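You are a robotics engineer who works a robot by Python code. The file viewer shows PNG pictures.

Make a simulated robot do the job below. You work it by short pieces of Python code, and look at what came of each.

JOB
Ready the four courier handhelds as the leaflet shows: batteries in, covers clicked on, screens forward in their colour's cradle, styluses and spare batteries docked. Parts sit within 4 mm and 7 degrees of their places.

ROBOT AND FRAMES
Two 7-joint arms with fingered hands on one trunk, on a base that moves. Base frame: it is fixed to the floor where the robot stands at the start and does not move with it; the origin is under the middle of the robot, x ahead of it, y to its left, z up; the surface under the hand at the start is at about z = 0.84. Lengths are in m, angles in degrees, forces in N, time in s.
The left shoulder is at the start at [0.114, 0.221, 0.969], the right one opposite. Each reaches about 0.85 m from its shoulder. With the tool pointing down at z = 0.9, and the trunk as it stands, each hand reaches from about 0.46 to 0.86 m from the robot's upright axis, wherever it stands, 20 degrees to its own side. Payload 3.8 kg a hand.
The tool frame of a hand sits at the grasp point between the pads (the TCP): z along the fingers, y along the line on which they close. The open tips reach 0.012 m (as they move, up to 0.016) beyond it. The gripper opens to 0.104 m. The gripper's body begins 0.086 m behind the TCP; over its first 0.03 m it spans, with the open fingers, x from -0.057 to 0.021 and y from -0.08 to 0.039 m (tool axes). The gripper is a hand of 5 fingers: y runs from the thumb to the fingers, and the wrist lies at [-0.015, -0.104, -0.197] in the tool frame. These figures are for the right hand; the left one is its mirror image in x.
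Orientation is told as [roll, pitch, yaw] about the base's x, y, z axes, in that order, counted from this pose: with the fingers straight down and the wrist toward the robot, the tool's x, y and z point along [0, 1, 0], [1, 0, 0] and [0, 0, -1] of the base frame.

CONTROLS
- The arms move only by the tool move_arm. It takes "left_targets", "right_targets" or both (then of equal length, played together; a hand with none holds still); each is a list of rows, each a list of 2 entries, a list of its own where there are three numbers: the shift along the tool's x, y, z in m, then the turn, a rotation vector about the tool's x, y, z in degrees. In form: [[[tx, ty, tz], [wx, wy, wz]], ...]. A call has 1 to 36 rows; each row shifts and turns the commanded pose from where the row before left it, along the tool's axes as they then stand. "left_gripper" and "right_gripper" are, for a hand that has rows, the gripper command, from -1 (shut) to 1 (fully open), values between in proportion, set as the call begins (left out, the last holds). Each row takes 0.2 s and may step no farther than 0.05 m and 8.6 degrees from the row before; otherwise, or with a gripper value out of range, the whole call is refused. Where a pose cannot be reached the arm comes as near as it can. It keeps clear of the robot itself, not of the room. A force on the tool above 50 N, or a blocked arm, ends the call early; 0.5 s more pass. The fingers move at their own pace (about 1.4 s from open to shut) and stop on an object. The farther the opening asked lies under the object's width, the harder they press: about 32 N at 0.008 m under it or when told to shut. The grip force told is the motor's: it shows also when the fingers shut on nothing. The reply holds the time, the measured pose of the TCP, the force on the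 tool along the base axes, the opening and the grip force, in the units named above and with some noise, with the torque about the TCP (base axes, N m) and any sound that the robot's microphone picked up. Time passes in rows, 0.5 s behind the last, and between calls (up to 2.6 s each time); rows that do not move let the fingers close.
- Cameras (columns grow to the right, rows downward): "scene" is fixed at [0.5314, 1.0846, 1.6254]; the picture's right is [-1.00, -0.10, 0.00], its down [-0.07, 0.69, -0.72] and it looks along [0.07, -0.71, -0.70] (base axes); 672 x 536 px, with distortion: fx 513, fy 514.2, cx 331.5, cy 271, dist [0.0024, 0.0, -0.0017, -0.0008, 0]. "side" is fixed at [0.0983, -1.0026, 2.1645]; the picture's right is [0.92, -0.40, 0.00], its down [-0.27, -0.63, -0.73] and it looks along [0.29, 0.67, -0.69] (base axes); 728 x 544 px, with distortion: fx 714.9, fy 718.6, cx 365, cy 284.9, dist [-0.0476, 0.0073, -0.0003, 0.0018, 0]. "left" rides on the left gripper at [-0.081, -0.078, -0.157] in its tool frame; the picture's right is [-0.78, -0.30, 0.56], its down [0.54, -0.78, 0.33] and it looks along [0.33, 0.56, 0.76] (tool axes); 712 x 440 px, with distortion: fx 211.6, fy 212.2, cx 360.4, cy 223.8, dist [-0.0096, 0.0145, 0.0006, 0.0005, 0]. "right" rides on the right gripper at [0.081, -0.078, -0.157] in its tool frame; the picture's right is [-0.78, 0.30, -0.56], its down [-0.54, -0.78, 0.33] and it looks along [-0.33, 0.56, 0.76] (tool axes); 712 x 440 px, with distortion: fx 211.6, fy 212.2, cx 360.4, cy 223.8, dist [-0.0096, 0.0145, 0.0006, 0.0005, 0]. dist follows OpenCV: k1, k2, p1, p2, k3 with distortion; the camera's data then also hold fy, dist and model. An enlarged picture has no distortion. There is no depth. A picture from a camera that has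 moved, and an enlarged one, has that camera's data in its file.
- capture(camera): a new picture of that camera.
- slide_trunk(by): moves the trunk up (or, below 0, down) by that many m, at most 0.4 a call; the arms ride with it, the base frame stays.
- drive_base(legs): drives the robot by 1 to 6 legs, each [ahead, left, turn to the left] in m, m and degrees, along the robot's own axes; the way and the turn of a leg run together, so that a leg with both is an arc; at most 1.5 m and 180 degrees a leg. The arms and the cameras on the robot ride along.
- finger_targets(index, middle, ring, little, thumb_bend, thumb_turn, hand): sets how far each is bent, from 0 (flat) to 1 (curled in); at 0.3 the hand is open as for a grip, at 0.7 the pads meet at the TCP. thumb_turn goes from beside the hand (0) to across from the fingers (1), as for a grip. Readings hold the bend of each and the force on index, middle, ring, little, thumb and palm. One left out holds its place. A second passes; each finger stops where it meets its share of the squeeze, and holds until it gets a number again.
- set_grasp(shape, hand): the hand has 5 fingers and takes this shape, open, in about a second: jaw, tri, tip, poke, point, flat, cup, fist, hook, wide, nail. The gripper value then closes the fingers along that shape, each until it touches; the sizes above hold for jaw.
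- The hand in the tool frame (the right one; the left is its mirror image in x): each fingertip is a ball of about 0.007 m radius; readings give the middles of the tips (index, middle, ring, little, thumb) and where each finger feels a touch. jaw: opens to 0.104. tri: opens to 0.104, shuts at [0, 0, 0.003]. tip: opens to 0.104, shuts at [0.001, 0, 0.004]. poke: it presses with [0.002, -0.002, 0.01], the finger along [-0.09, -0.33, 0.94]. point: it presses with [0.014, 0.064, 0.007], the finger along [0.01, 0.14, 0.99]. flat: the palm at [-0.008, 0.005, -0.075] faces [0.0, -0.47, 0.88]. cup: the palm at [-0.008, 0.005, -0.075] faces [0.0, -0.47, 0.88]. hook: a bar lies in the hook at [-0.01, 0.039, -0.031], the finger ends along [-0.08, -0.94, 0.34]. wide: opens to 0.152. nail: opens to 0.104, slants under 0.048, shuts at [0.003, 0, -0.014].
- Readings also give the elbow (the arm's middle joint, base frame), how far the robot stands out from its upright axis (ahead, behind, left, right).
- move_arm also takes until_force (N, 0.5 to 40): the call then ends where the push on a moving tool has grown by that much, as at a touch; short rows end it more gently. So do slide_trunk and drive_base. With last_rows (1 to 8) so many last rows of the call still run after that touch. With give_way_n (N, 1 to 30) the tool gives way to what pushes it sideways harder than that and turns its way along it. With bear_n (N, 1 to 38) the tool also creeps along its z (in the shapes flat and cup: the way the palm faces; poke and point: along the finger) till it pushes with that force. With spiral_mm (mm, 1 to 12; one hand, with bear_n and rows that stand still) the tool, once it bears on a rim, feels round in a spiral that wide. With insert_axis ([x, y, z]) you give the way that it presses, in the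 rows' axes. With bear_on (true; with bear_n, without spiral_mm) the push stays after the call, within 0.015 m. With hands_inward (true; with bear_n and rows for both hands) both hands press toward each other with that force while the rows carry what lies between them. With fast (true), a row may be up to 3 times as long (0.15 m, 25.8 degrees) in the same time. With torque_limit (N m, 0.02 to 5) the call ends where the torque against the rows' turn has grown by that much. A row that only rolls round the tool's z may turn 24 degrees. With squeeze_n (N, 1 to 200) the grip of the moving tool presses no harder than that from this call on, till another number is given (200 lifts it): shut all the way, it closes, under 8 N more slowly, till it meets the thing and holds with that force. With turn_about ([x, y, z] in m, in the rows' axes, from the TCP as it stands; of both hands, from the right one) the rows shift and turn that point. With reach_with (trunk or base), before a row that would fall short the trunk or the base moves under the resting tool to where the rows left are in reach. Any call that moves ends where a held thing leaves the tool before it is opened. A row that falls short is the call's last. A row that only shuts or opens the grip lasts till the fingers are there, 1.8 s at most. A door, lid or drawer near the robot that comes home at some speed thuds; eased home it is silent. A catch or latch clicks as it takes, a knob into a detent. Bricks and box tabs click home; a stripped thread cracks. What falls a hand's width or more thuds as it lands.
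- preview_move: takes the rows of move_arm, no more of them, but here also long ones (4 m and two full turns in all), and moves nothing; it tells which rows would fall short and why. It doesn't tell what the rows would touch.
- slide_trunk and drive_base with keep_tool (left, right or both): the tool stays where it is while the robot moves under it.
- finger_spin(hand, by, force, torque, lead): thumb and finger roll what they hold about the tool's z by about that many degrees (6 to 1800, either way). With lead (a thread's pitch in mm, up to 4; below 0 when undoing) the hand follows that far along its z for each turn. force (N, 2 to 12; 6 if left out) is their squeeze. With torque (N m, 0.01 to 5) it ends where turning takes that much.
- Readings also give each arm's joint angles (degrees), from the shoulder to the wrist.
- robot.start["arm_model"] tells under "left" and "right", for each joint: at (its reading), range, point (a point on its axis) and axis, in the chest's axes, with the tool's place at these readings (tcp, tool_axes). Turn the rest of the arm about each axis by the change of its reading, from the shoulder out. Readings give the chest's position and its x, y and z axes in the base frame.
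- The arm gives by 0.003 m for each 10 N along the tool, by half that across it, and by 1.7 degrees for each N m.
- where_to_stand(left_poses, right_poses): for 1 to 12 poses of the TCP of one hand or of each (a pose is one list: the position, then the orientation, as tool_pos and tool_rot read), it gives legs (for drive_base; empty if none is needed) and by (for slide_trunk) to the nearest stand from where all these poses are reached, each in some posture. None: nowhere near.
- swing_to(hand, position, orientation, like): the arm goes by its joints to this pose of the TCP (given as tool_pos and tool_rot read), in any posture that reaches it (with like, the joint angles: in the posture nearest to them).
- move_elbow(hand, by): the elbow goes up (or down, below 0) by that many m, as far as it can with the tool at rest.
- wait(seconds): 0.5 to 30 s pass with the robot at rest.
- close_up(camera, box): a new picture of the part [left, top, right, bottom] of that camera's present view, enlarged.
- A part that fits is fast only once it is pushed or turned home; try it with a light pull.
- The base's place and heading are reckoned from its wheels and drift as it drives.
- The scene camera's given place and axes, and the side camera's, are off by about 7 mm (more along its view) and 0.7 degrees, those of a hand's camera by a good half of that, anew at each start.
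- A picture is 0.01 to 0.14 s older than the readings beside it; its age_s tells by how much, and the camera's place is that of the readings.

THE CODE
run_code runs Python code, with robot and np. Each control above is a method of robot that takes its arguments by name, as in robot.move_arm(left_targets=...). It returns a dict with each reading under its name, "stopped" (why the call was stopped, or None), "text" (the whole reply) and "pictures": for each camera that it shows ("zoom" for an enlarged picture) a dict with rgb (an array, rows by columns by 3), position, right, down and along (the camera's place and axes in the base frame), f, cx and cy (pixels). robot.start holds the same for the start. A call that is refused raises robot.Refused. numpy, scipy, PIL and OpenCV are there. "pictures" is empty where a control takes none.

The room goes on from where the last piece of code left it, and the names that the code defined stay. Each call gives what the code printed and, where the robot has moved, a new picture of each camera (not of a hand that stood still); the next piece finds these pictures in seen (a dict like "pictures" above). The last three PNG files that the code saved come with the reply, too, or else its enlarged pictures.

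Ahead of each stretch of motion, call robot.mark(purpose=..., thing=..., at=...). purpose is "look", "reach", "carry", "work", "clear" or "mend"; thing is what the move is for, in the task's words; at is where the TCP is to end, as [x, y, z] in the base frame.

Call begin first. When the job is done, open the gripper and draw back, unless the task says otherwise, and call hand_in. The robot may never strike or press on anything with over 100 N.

Request:
begin()

```text
The code runs in /workdir/runs/start0.
clock: 0.0
left_tool_pos: [0.4045, 0.3937, 1.0527]
left_tool_rot: [0.0, 0.0, 0.0]
left_contact_force: [0.3, 0.1, -0.3]
left_wrist_torque: [0.03, -0.01, 0.01]
left_width: 0.1038
left_grasp_force: 0.1
left_shape: jaw
left_bend: [0.3, 0.3, 0.3, 0.3, 0.3, 0.97]
left_finger forces: [0.0, 0.1, 0.0, 0.0, 0.1, 0.0]
left_fingertips: [[-0.0061, 0.0582, 0.0018], [0.0115, 0.059, 0.0039], [0.028, 0.0607, 0.0], [0.0427, 0.0572, -0.0192], [0.0006, -0.0592, 0.0021]]
left_joint angles: [33.6, 88.4, 45.3, 114.9, 97.5, -108.9, 25.2]
left_elbow: [0.1344, 0.5139, 0.9864]
right_tool_pos: [0.5871, 0.0298, 1.1193]
right_tool_rot: [0.0, 0.0, 0.0]
right_contact_force: [-0.4, 0.0, 0.9]
right_wrist_torque: [0.01, 0.04, -0.01]
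right_width: 0.1037
right_grasp_force: 0.1
right_shape: jaw
right_bend: [0.3, 0.3, 0.3, 0.3, 0.3, 0.97]
right_finger forces: [0.0, 0.0, 0.0, 0.1, 0.1, 0.0]
right_fingertips: [[0.0062, 0.0582, 0.0024], [-0.011, 0.0584, 0.0041], [-0.0286, 0.0594, 0.0005], [-0.043, 0.0564, -0.0195], [0.0001, -0.0599, 0.0018]]
right_joint angles: [141.1, 5.6, -66.8, 63.2, -107.3, 106.2, -126.5]
right_elbow: [0.3657, -0.2242, 1.1226]
trunk travel left (down, up): [-0.075, 0.381]
robot x, y, heading: [0.0019, -0.0005, -0.0]
stands out: [0.663, 0.316, 0.577, 0.301]
chest position: [0.0774, 0.0007, 0.9847]
chest axes: [[0.9295, 0.0, -0.3689], [0.0, 1.0, -0.0001], [0.3689, 0.0001, 0.9295]]
at 0 s; pictures: scene, right, left, side
```

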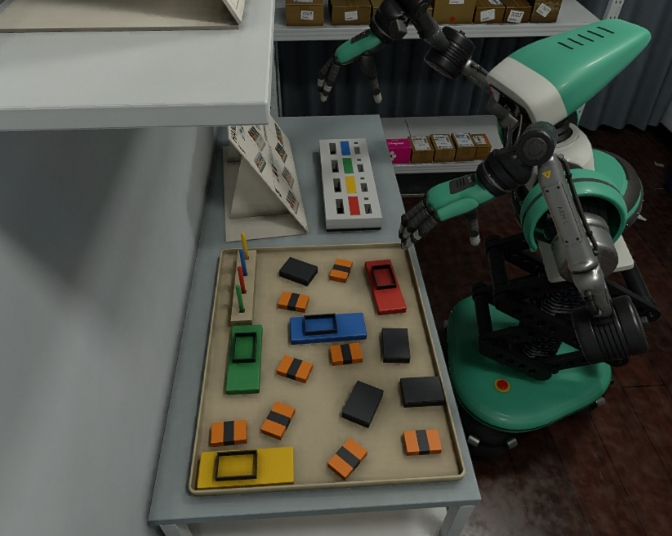

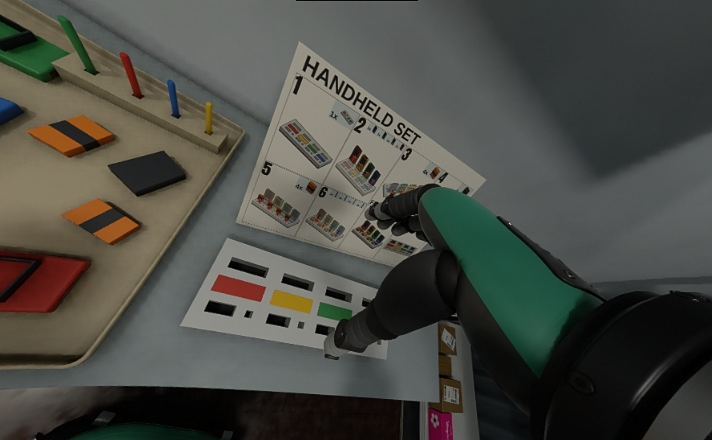

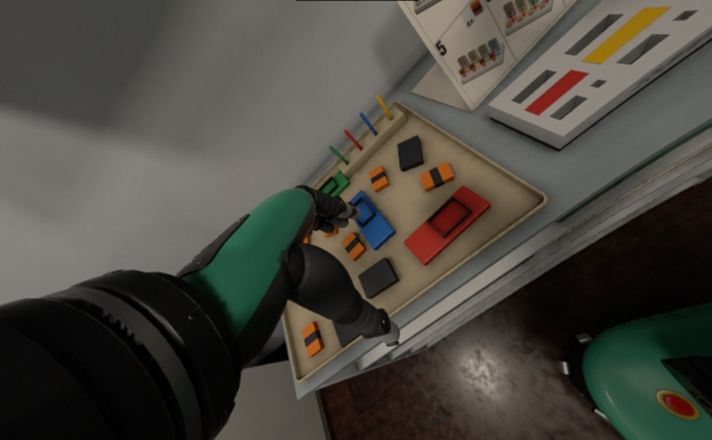

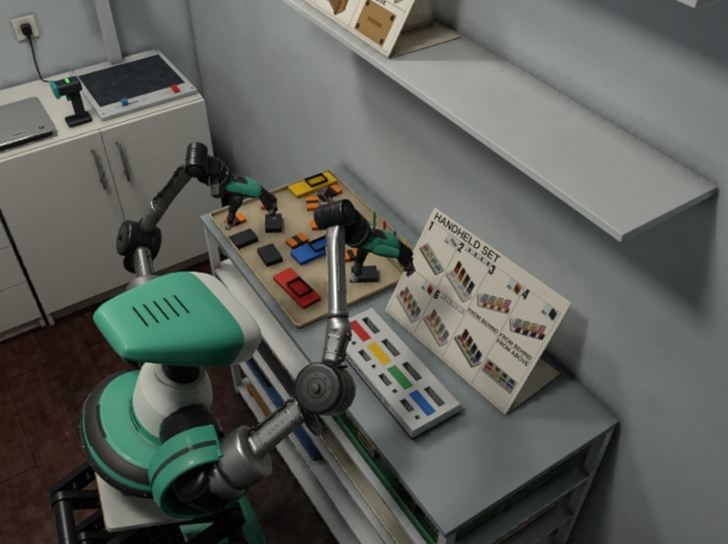

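```python
from PIL import Image
import cv2
print(robot.start.keys())
print(robot.start['arm_model'])
def save(p,name):
    Image.fromarray(np.asarray(p['rgb']).astype(np.uint8)).save(name)
r=robot.close_up(camera='side',box=[385,195,575,415]); print(r['text']); z=r['pictures']['zoom']; print({k:v for k,v in z.items() if k!='rgb'}, z['rgb'].shape); save(z,'a.png')
r=robot.close_up(camera='right',box=[230,40,490,270]); z=r['pictures']['zoom']; save(z,'b.png')
r=robot.close_up(camera='scene',box=[180,230,480,500]); z=r['pictures']['zoom']; save(z,'c.png')
```

```text
dict_keys(['stopped', 'text', 'clock', 'left_tool_pos', 'left_tool_rot', 'left_contact_force', 'left_wrist_torque', 'left_width', 'left_grasp_force', 'left_shape', 'left_bend', 'left_finger forces', 'left_fingertips', 'left_joint angles', 'left_elbow', 'right_tool_pos', 'right_tool_rot', 'right_contact_force', 'right_wrist_torque', 'right_width', 'right_grasp_force', 'right_shape', 'right_bend', 'right_finger forces', 'right_fingertips', 'right_joint angles', 'right_elbow', 'trunk travel left (down, up)', 'robot x, y, heading', 'stands out', 'chest position', 'chest axes', 'pictures', 'arm_model'])
{'left': {'at': [33.6, 88.39, 45.29, 114.91, 97.46, -108.94, 25.2], 'range': [[-66.0, 170.0], [-23.0, 147.0], [-147.0, 147.0], [2.0, 144.0], [-164.0, 164.0], [-115.0, 115.0], [-172.0, 172.0]], 'point': [[0.0396, 0.152, 0.0002], [0.0396, 0.221, 0.0002], [0.0409, 0.3085, -0.0019], [0.0498, 0.5135, 0.0224], [0.0702, 0.4982, 0.1284], [0.1077, 0.4083, 0.3291], [0.1547, 0.4083, 0.3005]], 'axis': [[0.0, -1.0, -0.0001], [0.8327, 0.0, 0.5537], [-0.0155, -0.9996, 0.0232], [0.9812, -0.0196, -0.1921], [-0.168, 0.4031, -0.8996], [-0.2217, -0.9047, -0.3639], [-0.854, 0.0, 0.5202]], 'slides': [False, False, False, False, False, False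, False], 'tcp': [0.2776, 0.3933, 0.1843], 'tool_axes': [[0.0001, 1.0, 0.0003], [0.9294, -0.0002, 0.369], [0.369, 0.0002, -0.9294]]}, 'right': {'at': [141.15, 5.65, -66.81, 63.17, -107.32, 106.23, -126.49], 'range': [[-66.0, 170.0], [-23.0, 147.0], [-147.0, 147.0], [2.0, 144.0], [-164.0, 164.0], [-115.0, 115.0], [-172.0, 172.0]], 'point': [[0.0396, -0.1522, 0.0001], [0.0396, -0.2212, 0.0001], [0.0943, -0.2299, 0.068], [0.2144, -0.2229, 0.2359], [0.2404, -0.1567, 0.3186], [0.2534, 0.0154, 0.4598], [0.3004, 0.0154, 0.4311]], 'axis': [[0.0, -1.0, -0.0001], [0.779, 0.0001, -0.627], [0.624, -0.0985, 0.7752], [-0.7404, -0.3919, 0.5461], [0.0585, 0.7718, 0.6332], [-0.4188, 0.5947, -0.6862], [0.8537, 0.0003, -0.5208]], 'slides': [False, False, False, False, False, False, False], 'tcp': [0.4232, 0.0305, 0.3149], 'tool_axes': [[-0.0003, 1.0, 0.0002], [0.9297, 0.0002, 0.3684], [0.3684, 0.0003, -0.9297]]}}
2.47 times; it has an f, cx and cy of its own
{'position': array([ 0.0983, -1.0026,  2.1645]), 'right': array([ 0.9185, -0.3954,  0.    ]), 'down': array([-0.2722, -0.6323, -0.7254]), 'along': array([ 0.2868,  0.6662, -0.6884]), 'f': 1765.7, 'cx': 78.8, 'cy': 221.6, 'age_s': 0.122} (543, 728, 3)
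at 0 s; pictures: a.png, b.png, c.png
```

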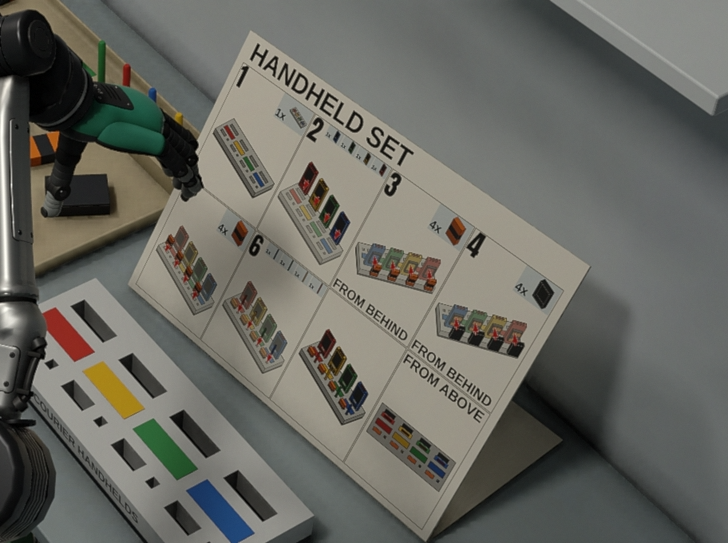

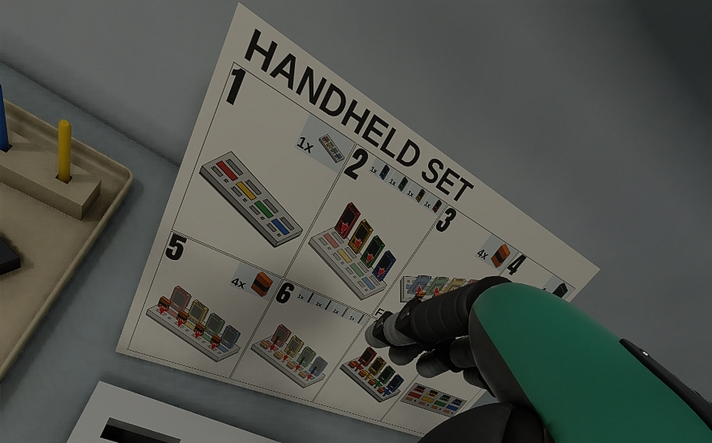

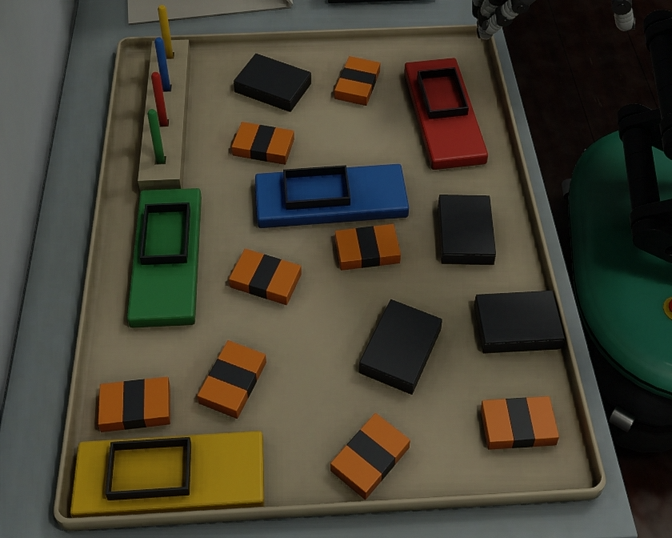

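```python
def zoom(cam,box,name=None,scale=1.0):
    r=robot.close_up(camera=cam,box=[int(b) for b in box]); z=r['pictures']['zoom']
    if name:
        im=Image.fromarray(np.asarray(z['rgb']).astype(np.uint8))
        if scale!=1: im=im.resize((int(im.width*scale),int(im.height*scale)),Image.LANCZOS)
        im.save(name)
    return z
z1=zoom('side',[410,215,510,305],'a.png',1.6)
z2=zoom('side',[465,255,575,355],'b.png',1.6)
z3=zoom('side',[445,310,545,410],'c.png',1.6)
```

```text
at 0 s; pictures: a.png, b.png, c.png
```

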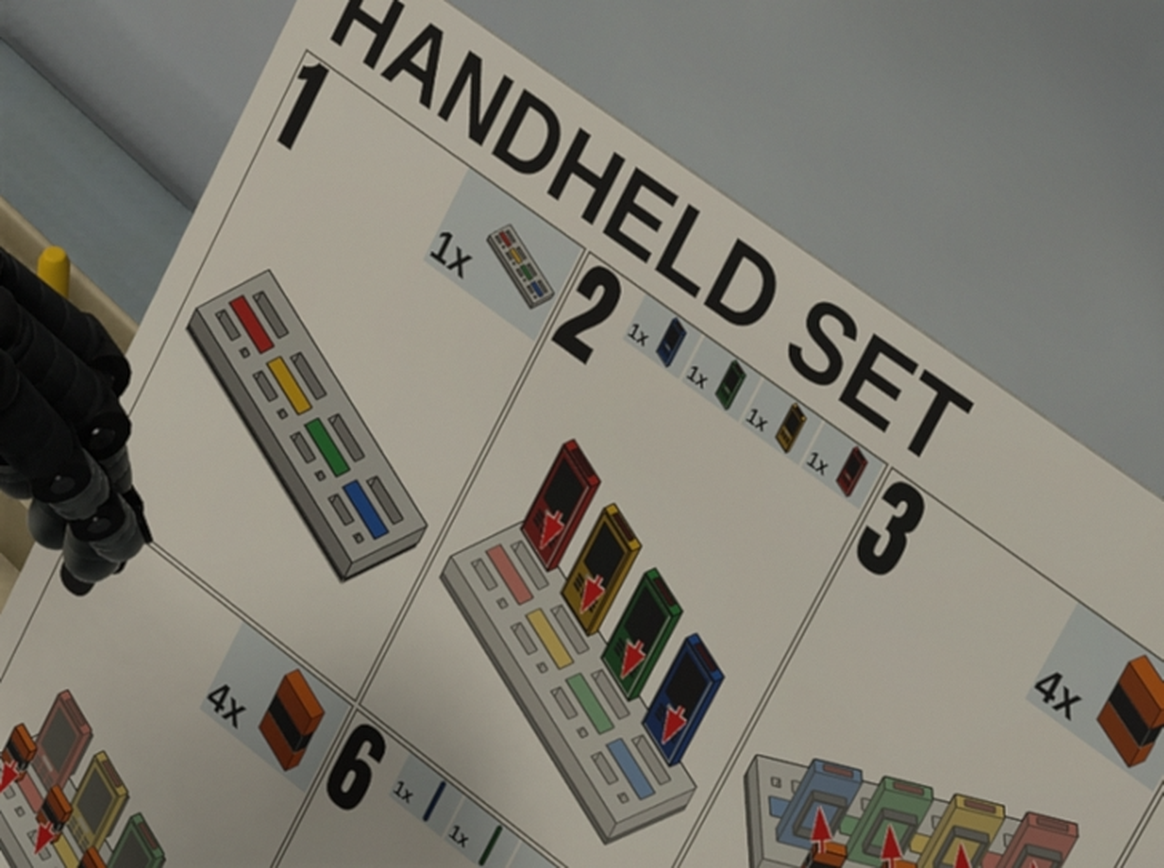

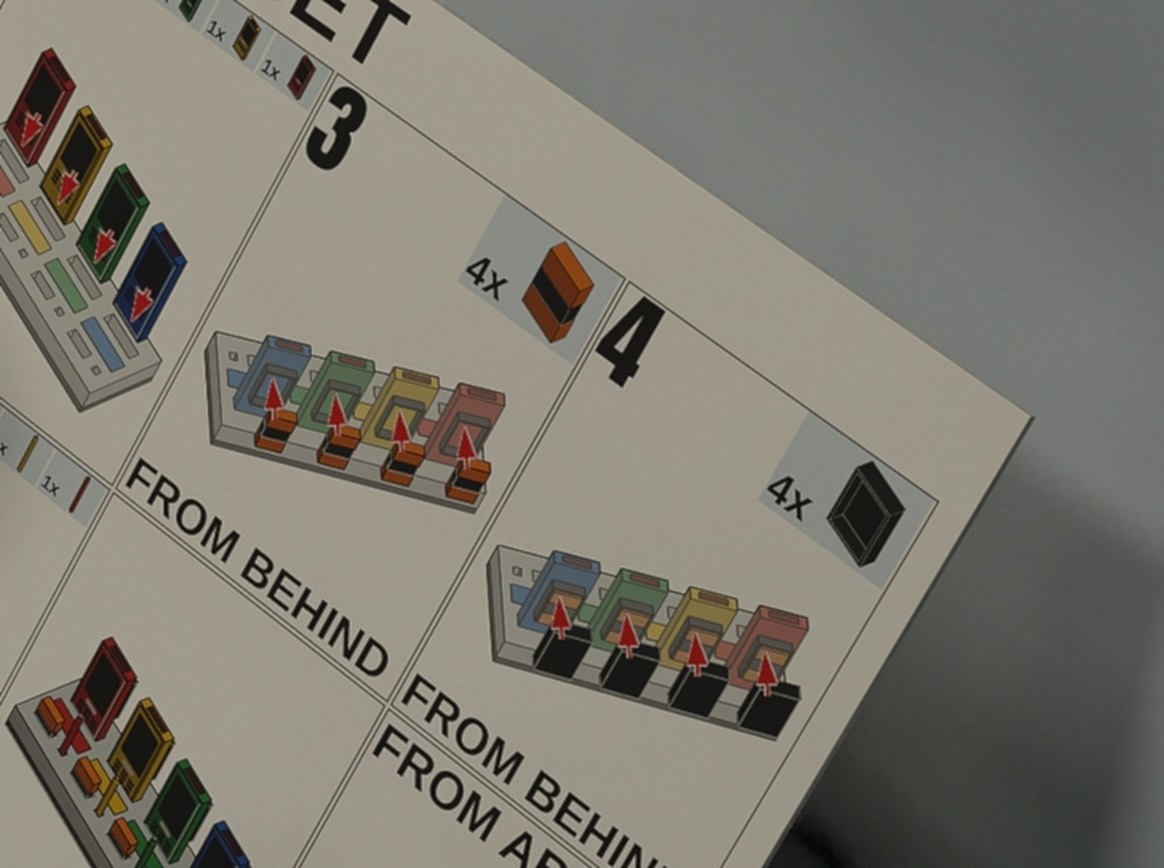

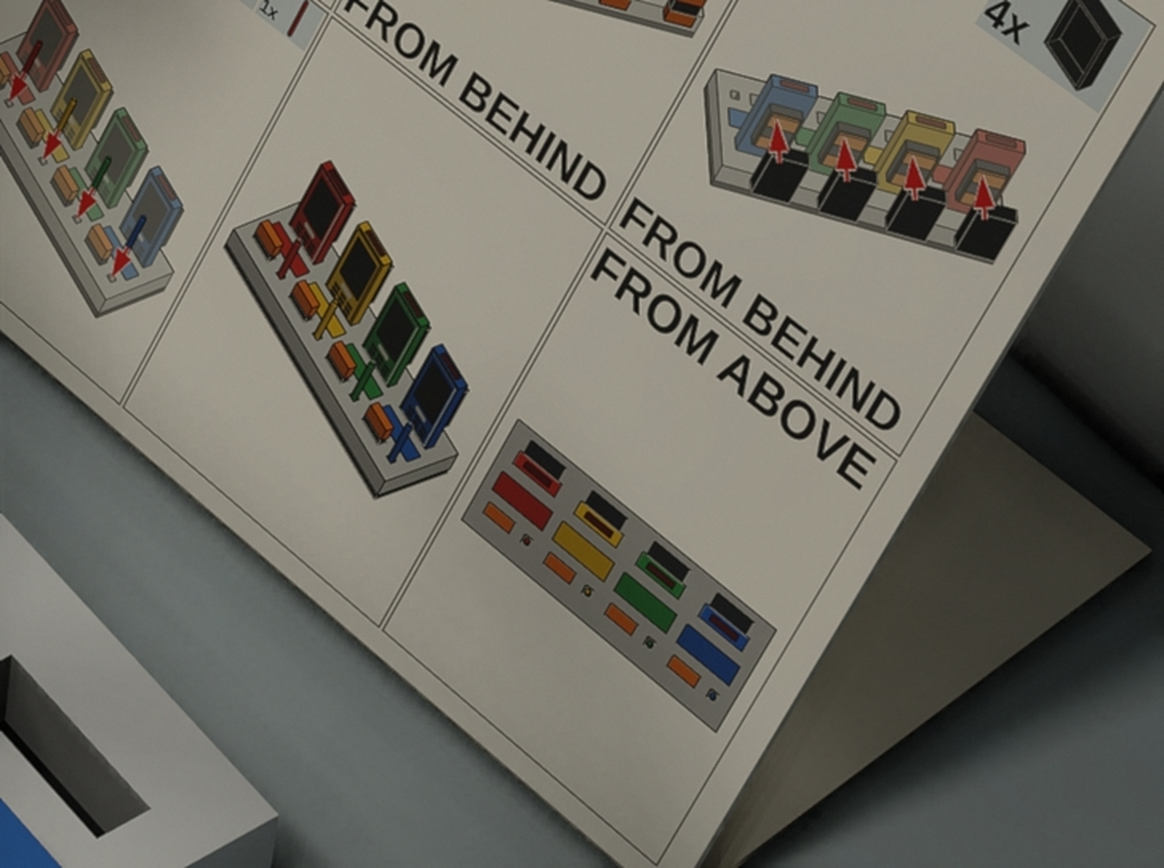

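```python
z1=zoom('side',[385,270,485,360],'a.png',1.6)
z2=zoom('side',[330,300,470,440],'b.png',1.6)
z3=zoom('scene',[295,130,410,240],'c.png',1.6)
```

```text
at 0 s; pictures: a.png, b.png, c.png
```

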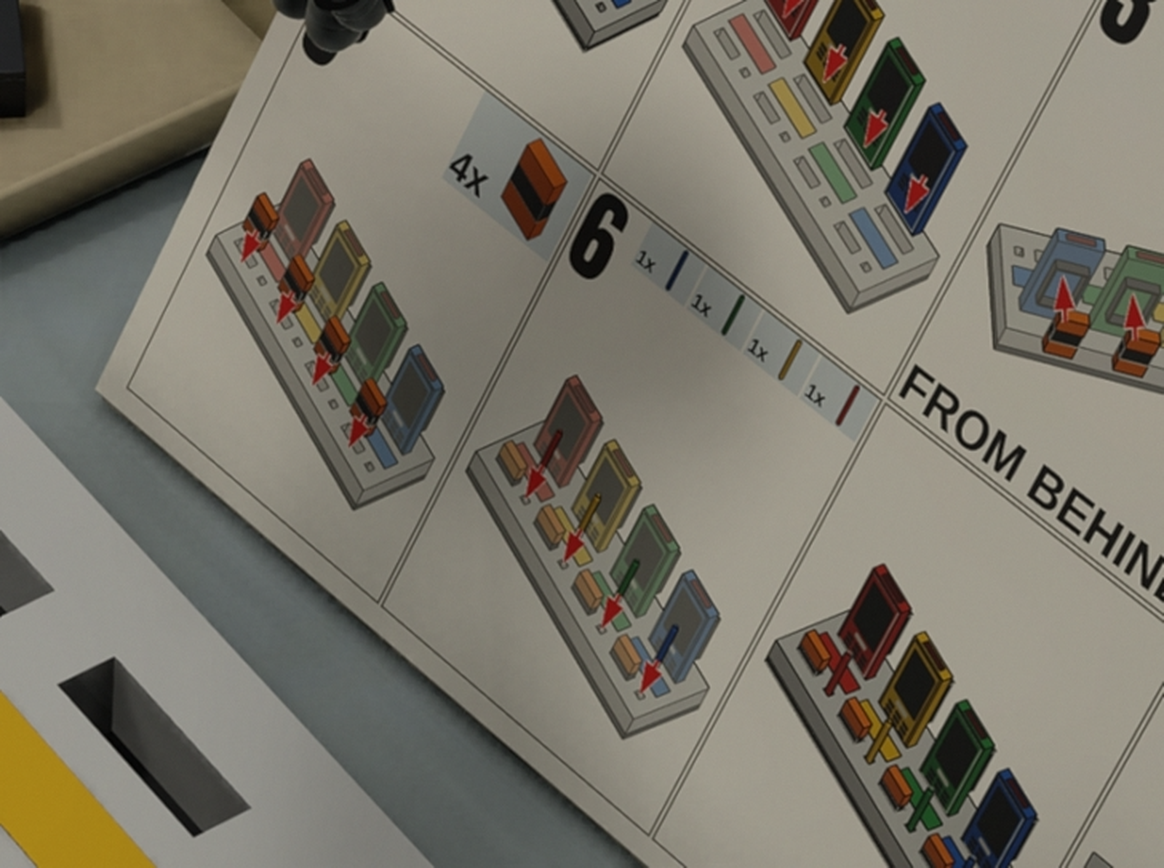

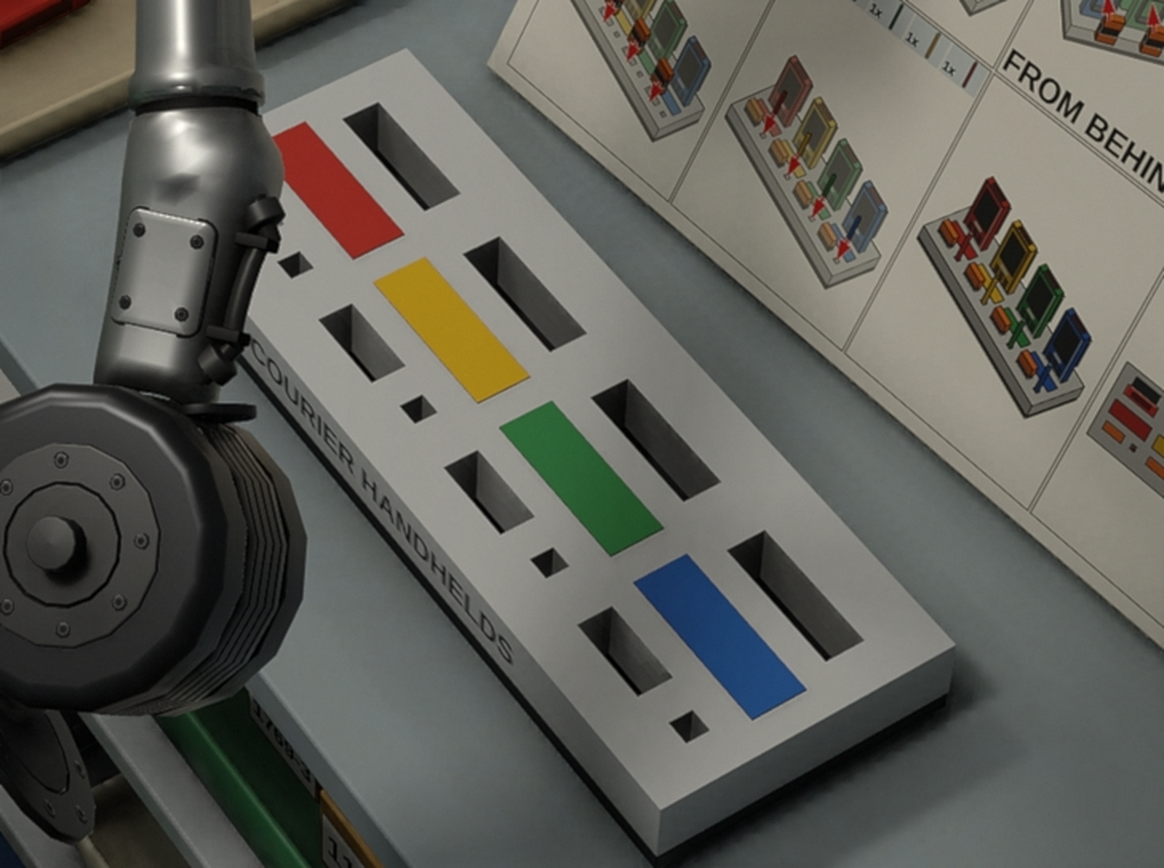

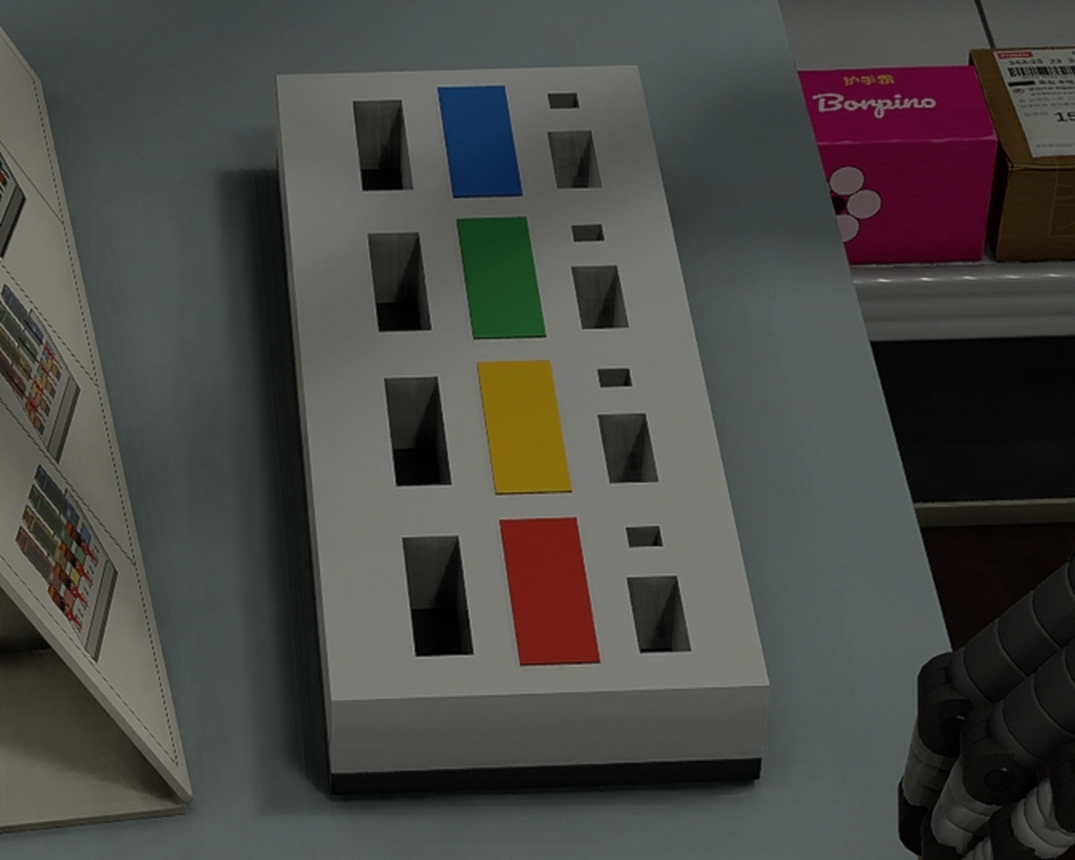

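```python
z1=zoom('scene',[190,405,305,497],'a.png',1.6)
z2=zoom('scene',[210,230,330,335],'b.png',1.6)
z3=zoom('scene',[330,320,460,440],'c.png',1.6)
```

```text
at 0 s; pictures: a.png, b.png, c.png
```

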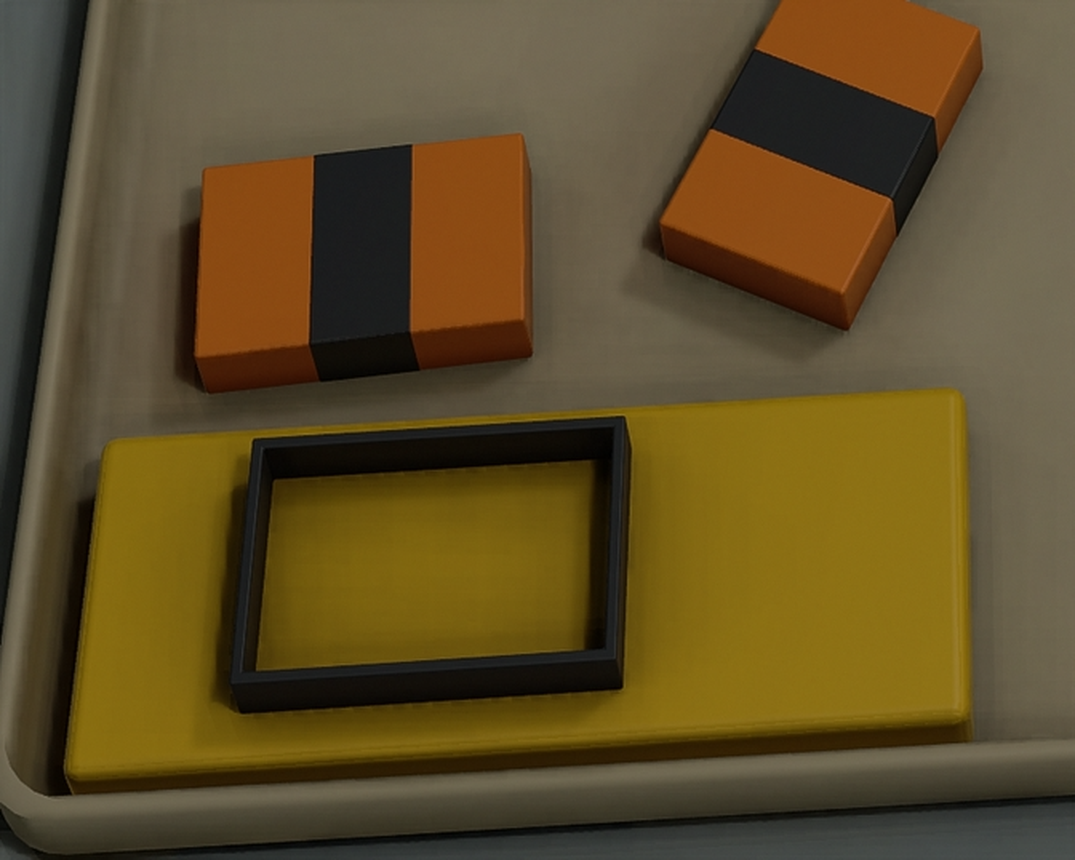

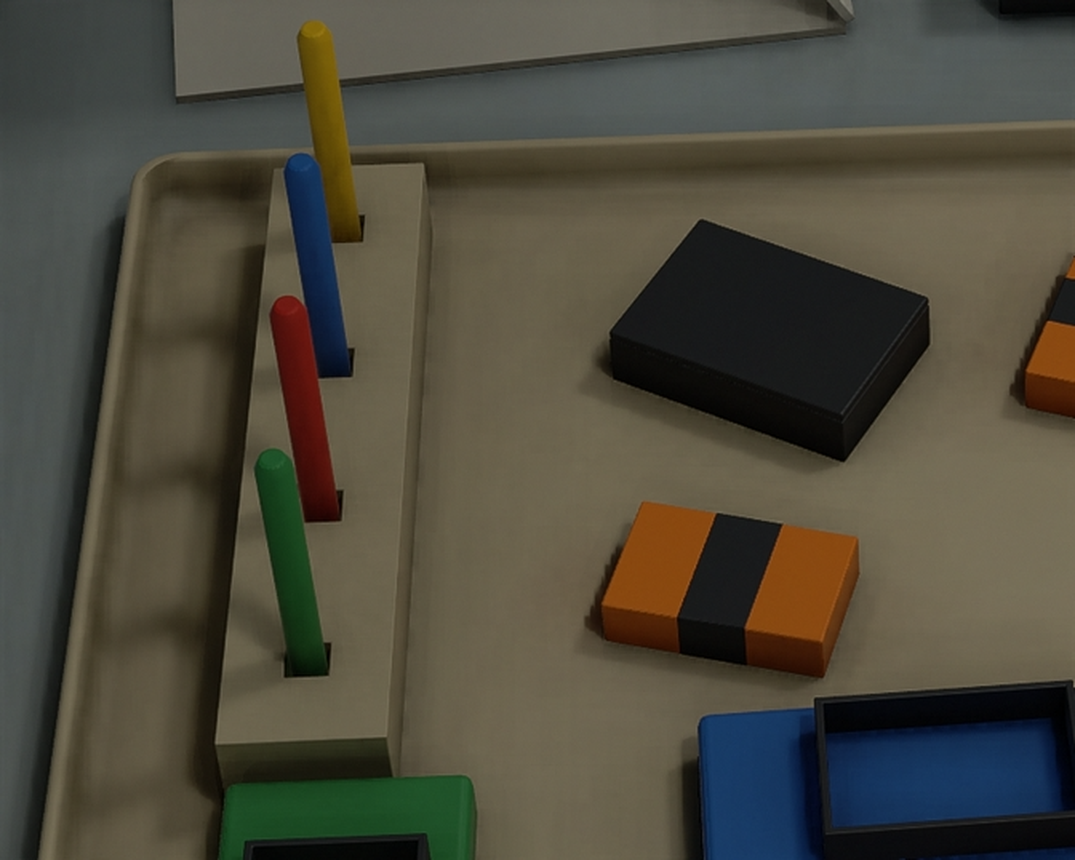

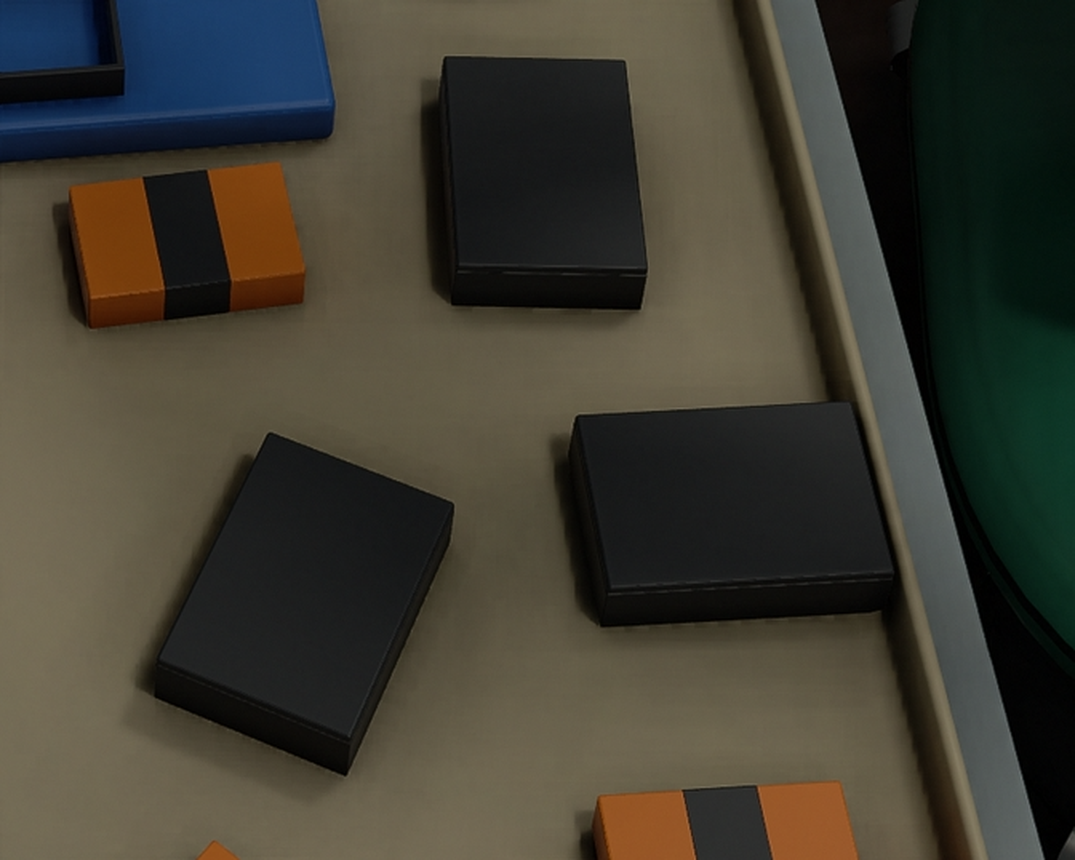

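```python
import os, pickle, time
from scipy.spatial.transform import Rotation as Rot
from scipy.optimize import least_squares
from scipy import ndimage as ndi
np.set_printoptions(precision=4,suppress=True,linewidth=170)
P0=robot.start['pictures']
for k,p in P0.items(): print(k,{a:b for a,b in p.items() if a!='rgb'})
def camRT(p):
    R=np.array([p['right'],p['down'],p['along']],float).T
    u,s,vt=np.linalg.svd(R); return u@vt,np.array(p['position'],float)
def ray0(p,uv):
    R,t=camRT(p); uv=np.atleast_2d(np.array(uv,float))
    fy=p.get('fy',p['f'])
    if p.get('dist') is not None:
        K=np.array([[p['f'],0,p['cx']],[0,fy,p['cy']],[0,0,1]])
        xy=cv2.undistortPoints(uv[:,None,:],K,np.array(p['dist'],float))[:,0]
    else: xy=(uv-[p['cx'],p['cy']])/[p['f'],fy]
    d=np.c_[xy,np.ones(len(xy))]@R.T
    return t,d/np.linalg.norm(d,axis=1)[:,None]
def onz0(p,uv,z):
    t,d=ray0(p,uv); return t+d*((z-t[2])/d[:,2])[:,None]
def tri0(obs):
    A=np.zeros((3,3));b=np.zeros(3);L=[]
    for p,uv in obs:
        t,d=ray0(p,uv);d=d[0];M=np.eye(3)-np.outer(d,d);A+=M;b+=M@t;L.append((M,t))
    x=np.linalg.solve(A,b);return x,[round(np.linalg.norm(M@(x-t)),4) for M,t in L]
S,D,Rr,Ll=P0['scene'],P0['side'],P0['right'],P0['left']
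print('dock far corner',tri0([(S,(319,139.5)),(D,(461,404))]))
print('dock',tri0([(S,(365,138)),(D,(413,430))]))
print('dock near',tri0([(S,(326,219)),(D,(372,308)),(Rr,(228,238))]))
print('table',onz0(S,[(148,520),(481,499),(380,115),(222,120)],0.84))
print('tray',onz0(S,[(190,490),(465,475),(414,244),(222,249)],0.86))
print('shelf corner',tri0([(S,(273,98)),(D,(205,0))]))
print('leaflet top',tri0([(Rr,(299,42)),(D,(434,207))]),tri0([(Rr,(486,180)),(D,(571,303))]))
print('leaflet bottom',tri0([(Rr,(236,222)),(D,(385,310)),(S,(307,232))]))
```

```text
scene {'position': array([0.5314, 1.0846, 1.6254]), 'right': array([-0.9955, -0.095 ,  0.    ]), 'down': array([-0.0663,  0.6949, -0.716 ]), 'along': array([ 0.0681, -0.7128, -0.6981]), 'f': 513.0, 'cx': 331.5, 'cy': 271.0, 'fy': 514.2, 'dist': array([ 0.0024,  0.    , -0.0017, -0.0008,  0.    ]), 'model': 'radial', 'age_s': 0.111}
right {'position': array([0.508 , 0.1123, 1.2766]), 'right': array([ 0.296 , -0.7771,  0.5555]), 'down': array([-0.7772, -0.5341, -0.3327]), 'along': array([ 0.5552, -0.3333, -0.762 ]), 'f': 211.6, 'cx': 360.4, 'cy': 223.8, 'fy': 212.2, 'dist': array([-0.0096,  0.0145,  0.0006,  0.0005,  0.    ]), 'model': 'radial', 'age_s': 0.046}
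left {'position': array([0.3257, 0.3111, 1.21  ]), 'right': array([-0.296 , -0.7756, -0.5574]), 'down': array([-0.7766,  0.5352, -0.3324]), 'along': array([ 0.5561,  0.3345, -0.7607]), 'f': 211.6, 'cx': 360.4, 'cy': 223.8, 'fy': 212.2, 'dist': array([-0.0096,  0.0145,  0.0006,  0.0005,  0.    ]), 'model': 'radial', 'age_s': 0.039}
side {'position': array([ 0.0983, -1.0026,  2.1645]), 'right': array([ 0.9185, -0.3954,  0.    ]), 'down': array([-0.2722, -0.6323, -0.7254]), 'along': array([ 0.2868,  0.6662, -0.6884]), 'f': 714.9, 'cx': 365.0, 'cy': 284.9, 'fy': 718.6, 'dist': array([-0.0476,  0.0073, -0.0003,  0.0018,  0.    ]), 'model': 'radial', 'age_s': 0.122}
dock far corner (array([ 0.6838, -0.1953,  0.8805]), [np.float64(0.0054), np.float64(0.0054)])
dock (array([ 0.5552, -0.2159,  0.8808]), [np.float64(0.0056), np.float64(0.0056)])
dock near (array([0.6232, 0.1554, 0.8796]), [np.float64(0.01), np.float64(0.0066), np.float64(0.004)])
table [[ 0.8258  0.8278  0.84  ]
 [ 0.3366  0.751   0.84  ]
 [ 0.5217 -0.4369  0.84  ]
 [ 1.0131 -0.3567  0.84  ]]
tray [[0.7711 0.787  0.86  ]
 [0.3617 0.7254 0.86  ]
 [0.4288 0.1987 0.86  ]
 [0.8561 0.2565 0.86  ]]
shelf corner (array([0.513 , 0.838 , 1.4716]), [np.float64(0.0793), np.float64(0.0793)])
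leaflet top (array([0.7981, 0.2012, 1.1124]), [np.float64(0.0012), np.float64(0.0012)]) (array([ 0.9142, -0.2008,  1.1095]), [np.float64(0.0018), np.float64(0.0018)])
leaflet bottom (array([0.6661, 0.1659, 0.8453]), [np.float64(0.0045), np.float64(0.0078), np.float64(0.0113)])
at 0 s; pictures: none, as the robot has not moved
```

```python
open('/workdir/vis.py','w').write(r'''
import numpy as np, cv2
from scipy.spatial.transform import Rotation as Rot
from scipy import ndimage as ndi
def orth(R):
    u,s,vt=np.linalg.svd(R); return u@vt
def Rz(a):
    a=np.radians(a); c,s=np.cos(a),np.sin(a); return np.array([[c,-s,0],[s,c,0],[0,0,1.]])
def Ry(a):
    a=np.radians(a); c,s=np.cos(a),np.sin(a); return np.array([[c,0,s],[0,1,0],[-s,0,c]])
def Rx(a):
    a=np.radians(a); c,s=np.cos(a),np.sin(a); return np.array([[1,0,0],[0,c,-s],[0,s,c]])
def expr(w):
    return cv2.Rodrigues(np.asarray(w,float).reshape(3,1))[0]
def logr(R): return Rot.from_matrix(R).as_rotvec()
class View:
    def __init__(s,cam,p,shot=None):
        s.cam=cam; s.shot=shot; s.rgb=np.asarray(p['rgb']).astype(np.uint8)
        s.R0=orth(np.array([p['right'],p['down'],p['along']],float).T); s.t0=np.array(p['position'],float)
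        s.f=p['f']; s.fy=p.get('fy',p['f']); s.cx=p['cx']; s.cy=p['cy']; s.dist=p.get('dist'); s._g=None
    def g(s):
        if s._g is None: s._g=cv2.GaussianBlur(np.sqrt(s.rgb.astype(np.float32)+4)*16,(0,0),0.9)
        return s._g
    def pix(s,Xc):
        z=np.maximum(Xc[:,2],1e-3); x=Xc[:,0]/z; y=Xc[:,1]/z
        if s.dist is not None:
            k1,k2,p1,p2,k3=s.dist; r2=x*x+y*y; k=1+k1*r2+k2*r2*r2
            x,y=x*k+2*p1*x*y+p2*(r2+2*x*x),y*k+p1*(r2+2*y*y)+2*p2*x*y
        return np.c_[s.f*x+s.cx,s.fy*y+s.cy]
    def dirs(s,uv):
        uv=np.atleast_2d(np.array(uv,float))
        if s.dist is not None:
            K=np.array([[s.f,0,s.cx],[0,s.fy,s.cy],[0,0,1]])
            xy=cv2.undistortPoints(uv[:,None,:],K,np.array(s.dist,float))[:,0]
        else: xy=(uv-[s.cx,s.cy])/[s.f,s.fy]
        return np.c_[xy,np.ones(len(xy))]
# an edge: (p0,p1,n1,n2,r,kind)
def box_edges(c,sz,r=0.,bottom=True,vert=True,top=True):
    c=np.array(c,float);h=np.array(sz,float)/2;E=[];I=np.eye(3)
    for a in range(3):
        b,d=[i for i in range(3) if i!=a]
        for sb in(-1,1):
            for sd in(-1,1):
                if a==2 and not vert: continue
                if a!=2 and sd==-1 and not bottom: continue
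                if a!=2 and sd==1 and not top: continue
                m=c+sb*(h[b]-r)*I[b]+sd*(h[d]-r)*I[d]
                E.append(np.r_[m-(h[a]-r)*I[a],m+(h[a]-r)*I[a],sb*I[b],sd*I[d],r,0])
    return E
def rect_edges(c,sx,sy,n=(0,0,1)):
    c=np.array(c,float);E=[];n=np.array(n,float)
    if abs(n[2])>.5: ex,ey=np.array([1.,0,0]),np.array([0,1.,0])
    elif abs(n[0])>.5: ex,ey=np.array([0,1.,0]),np.array([0,0,1.])
    else: ex,ey=np.array([1.,0,0]),np.array([0,0,1.])
    P=[c+a*sx/2*ex+b*sy/2*ey for a,b in((-1,-1),(1,-1),(1,1),(-1,1))]
    for i in range(4): E.append(np.r_[P[i],P[(i+1)%4],n,n,0,1])
    return E
def line_edge(p0,p1,n): return [np.r_[p0,p1,n,n,0,1].astype(float)]
def edge_pts(E,idx,s,camo):
    e=E[idx]; P=e[:,0:3]+(e[:,3:6]-e[:,0:3])*s[:,None]
    d=e[:,3:6]-e[:,0:3]; d=d/np.linalg.norm(d,axis=1)[:,None]
    v=camo-P; v/=np.linalg.norm(v,axis=1)[:,None]
    a=(v*e[:,6:9]).sum(1); b=(v*e[:,9:12]).sum(1)
    m=(e[:,6:9]+e[:,9:12]); m/=np.linalg.norm(m,axis=1)[:,None]
    sil=(a>0)!=(b>0)
    n=np.cross(d,v); n/=np.linalg.norm(n,axis=1)[:,None]+1e-12; n*=np.sign((n*m).sum(1)+1e-12)[:,None]
    off=np.where(sil[:,None],n,m)*e[:,12:13]
    return P+off,d,(a>0.02)|(b>0.02),sil
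def occluded(P,cam,boxes,eps=0.0007):
    out=np.zeros(len(P),bool)
    for R,c,h in boxes:
        o=(cam-c)@R; q=(P-c)@R; d=q-o; hh=np.maximum(h-eps,1e-4)
        with np.errstate(divide='ignore',invalid='ignore'):
            t1=(-hh-o)/d; t2=(hh-o)/d
        tn=np.minimum(t1,t2).max(1); tf=np.maximum(t1,t2).min(1)
        out|=(tn<tf)&(tn<1)&(tf>0)
    return out
def search(view,uv,nrm,win,thr=4.0):
    g=view.g(); k=np.arange(-win-1,win+1.01,0.5); tg=np.c_[-nrm[:,1],nrm[:,0]]
    prof=0
    for o in(-2,0,2):
        X=(uv+o*tg)[:,None,:]+k[None,:,None]*nrm[:,None,:]
        prof=prof+cv2.remap(g,X[...,0].astype(np.float32),X[...,1].astype(np.float32),cv2.INTER_LINEAR,borderMode=cv2.BORDER_REPLICATE)/3
    G=np.linalg.norm(prof[:,4:]-prof[:,:-4],axis=2)/2; kk=k[2:-2]
    pk=np.zeros_like(G,bool); pk[:,1:-1]=(G[:,1:-1]>=G[:,:-2])&(G[:,1:-1]>G[:,2:])
    Wt=np.where(pk,np.sqrt(G)*np.exp(-0.5*(kk/(0.7*win))**2),0); i=np.clip(Wt.argmax(1),1,len(kk)-2); j=np.arange(len(i))
    a,b,c=G[j,i-1],G[j,i],G[j,i+1]; de=np.clip(0.5*(a-c)/(a-2*b+c-1e-9),-1,1)
    return kk[i]+0.5*de,b,(b>thr)&(Wt.max(1)>0)
''')
import sys; sys.path.insert(0,'/workdir')
exec(open('/workdir/vis.py').read())
zc=View('scene',zoom('scene',[180,230,480,500]))
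clicks=dict(b1=[(98,383),(169,377),(170,417),(98,422)],b2=[(228,341),(266,352),(236,408),(198,396)],b3=[(375,415),(410,438),(367,488),(331,463)],
b4=[(483,399),(551,396),(558,438),(488,441)],b5=[(245,250),(301,265),(288,294),(229,279)],b6=[(335,229),(395,225),(400,258),(339,262)],
b7=[(241,122),(294,130),(286,155),(231,146)],b8=[(350,56),(381,60),(367,97),(334,92)],
c1=[(257,54),(311,73),(291,100),(235,80)],c2=[(440,195),(490,196),(495,254),(442,253)],c3=[(478,294),(554,291),(565,339),(485,342)],c4=[(392,300),(442,319),(413,383),(360,362)],
red=[(405,63),(457,59),(487,155),(431,160)],blue=[(255,173),(401,165),(409,206),(257,216)],green=[(139,190),(201,188),(195,318),(126,320)],yellow=[(76,440),(262,432),(264,498),(71,507)])
init={}
for k,c in clicks.items():
    d=zc.dirs(c)@zc.R0.T; X=zc.t0+d*((0.858-zc.t0[2])/d[:,2])[:,None]
    e1=(X[1]-X[0]+X[2]-X[3])/2;e2=(X[3]-X[0]+X[2]-X[1])/2
    if np.linalg.norm(e2)>np.linalg.norm(e1): e1,e2=e2,e1
    init[k]=(X.mean(0),np.degrees(np.arctan2(e1[1],e1[0])))
    print(k,X.mean(0),round(init[k][1],1),np.linalg.norm(e1).round(4),np.linalg.norm(e2).round(4))
zd=View('scene',zoom('scene',[295,130,410,240]))
def onz(v,uv,z):
    d=v.dirs(uv)@v.R0.T; return v.t0+d*((z-v.t0[2])/d[:,2])[:,None]
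X=onz(zd,np.array([(277,75),(638,66),(768,685),(332,701),(403,537),(458,536),(473,654),(414,656),(500,520),(578,517),(600,662),(520,664),(629,577),(677,576),(691,651),(640,652),(626,527),(659,526),(663,546),(630,547),(353,101),(402,100),(413,189),(362,190)])/1.6,0.878)
c=X[:4].mean(0); e=(X[3]-X[0]+X[2]-X[1]); yaw=np.degrees(np.arctan2(e[1],e[0]))-90; print(c,yaw); print((X-c)@Rz(yaw))
dock0=(c,yaw)
```

```text
b1 [0.737  0.6868 0.858 ] -169.7 0.0578 0.0354
b2 [0.6611 0.6561 0.858 ] 73.0 0.0553 0.0341
b3 [0.5414 0.7118 0.858 ] 54.3 0.0533 0.0337
b4 [0.4241 0.6733 0.858 ] -171.9 0.0558 0.0361
b5 [0.6483 0.5526 0.858 ] 168.3 0.0552 0.0335
b6 [0.5593 0.5122 0.858 ] -169.9 0.0562 0.0378
b7 [0.6749 0.3908 0.858 ] 173.6 0.0568 0.0346
b8 [0.5859 0.2907 0.858 ] 78.8 0.0593 0.0352
c1 [0.677  0.3003 0.858 ] 159.0 0.068 0.0462
c2 [0.4679 0.4808 0.858 ] 93.1 0.0684 0.0483
c3 [0.4207 0.5774 0.858 ] -172.0 0.0683 0.0485
c4 [0.5222 0.611  0.858 ] 70.3 0.0675 0.0472
red [0.492  0.3289 0.858 ] 103.1 0.1423 0.0574
blue [0.5994 0.4516 0.858 ] -170.1 0.1449 0.0529
green [0.7434 0.5379 0.858 ] 99.0 0.1462 0.0598
yellow [0.6964 0.7412 0.858 ] -171.9 0.1461 0.0534
[ 0.5962 -0.0346  0.878 ] 8.96856192101157
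[[ 0.0652 -0.1808  0.    ]
 [-0.0652 -0.1791  0.    ]
 [-0.0649  0.1801  0.    ]
 [ 0.0649  0.1797  0.    ]
 [ 0.0385  0.0999  0.    ]
 [ 0.0214  0.1004  0.    ]
 [ 0.0215  0.1598  0.    ]
 [ 0.0392  0.1597  0.    ]
 [ 0.0077  0.0929  0.    ]
 [-0.0168  0.0928 -0.    ]
 [-0.0162  0.166   0.    ]
 [ 0.0078  0.1655  0.    ]
 [-0.0293  0.1247 -0.    ]
 [-0.0441  0.1251  0.    ]
 [-0.044   0.1624  0.    ]
 [-0.0287  0.1619  0.    ]
 [-0.0312  0.099   0.    ]
 [-0.0415  0.0991  0.    ]
 [-0.0416  0.1095  0.    ]
 [-0.0313  0.1094  0.    ]
 [ 0.039  -0.1611  0.    ]
 [ 0.0214 -0.1607  0.    ]
 [ 0.0216 -0.1013  0.    ]
 [ 0.0393 -0.1017  0.    ]]
at 0 s; pictures: 014_zoom.png, 015_zoom.png
```

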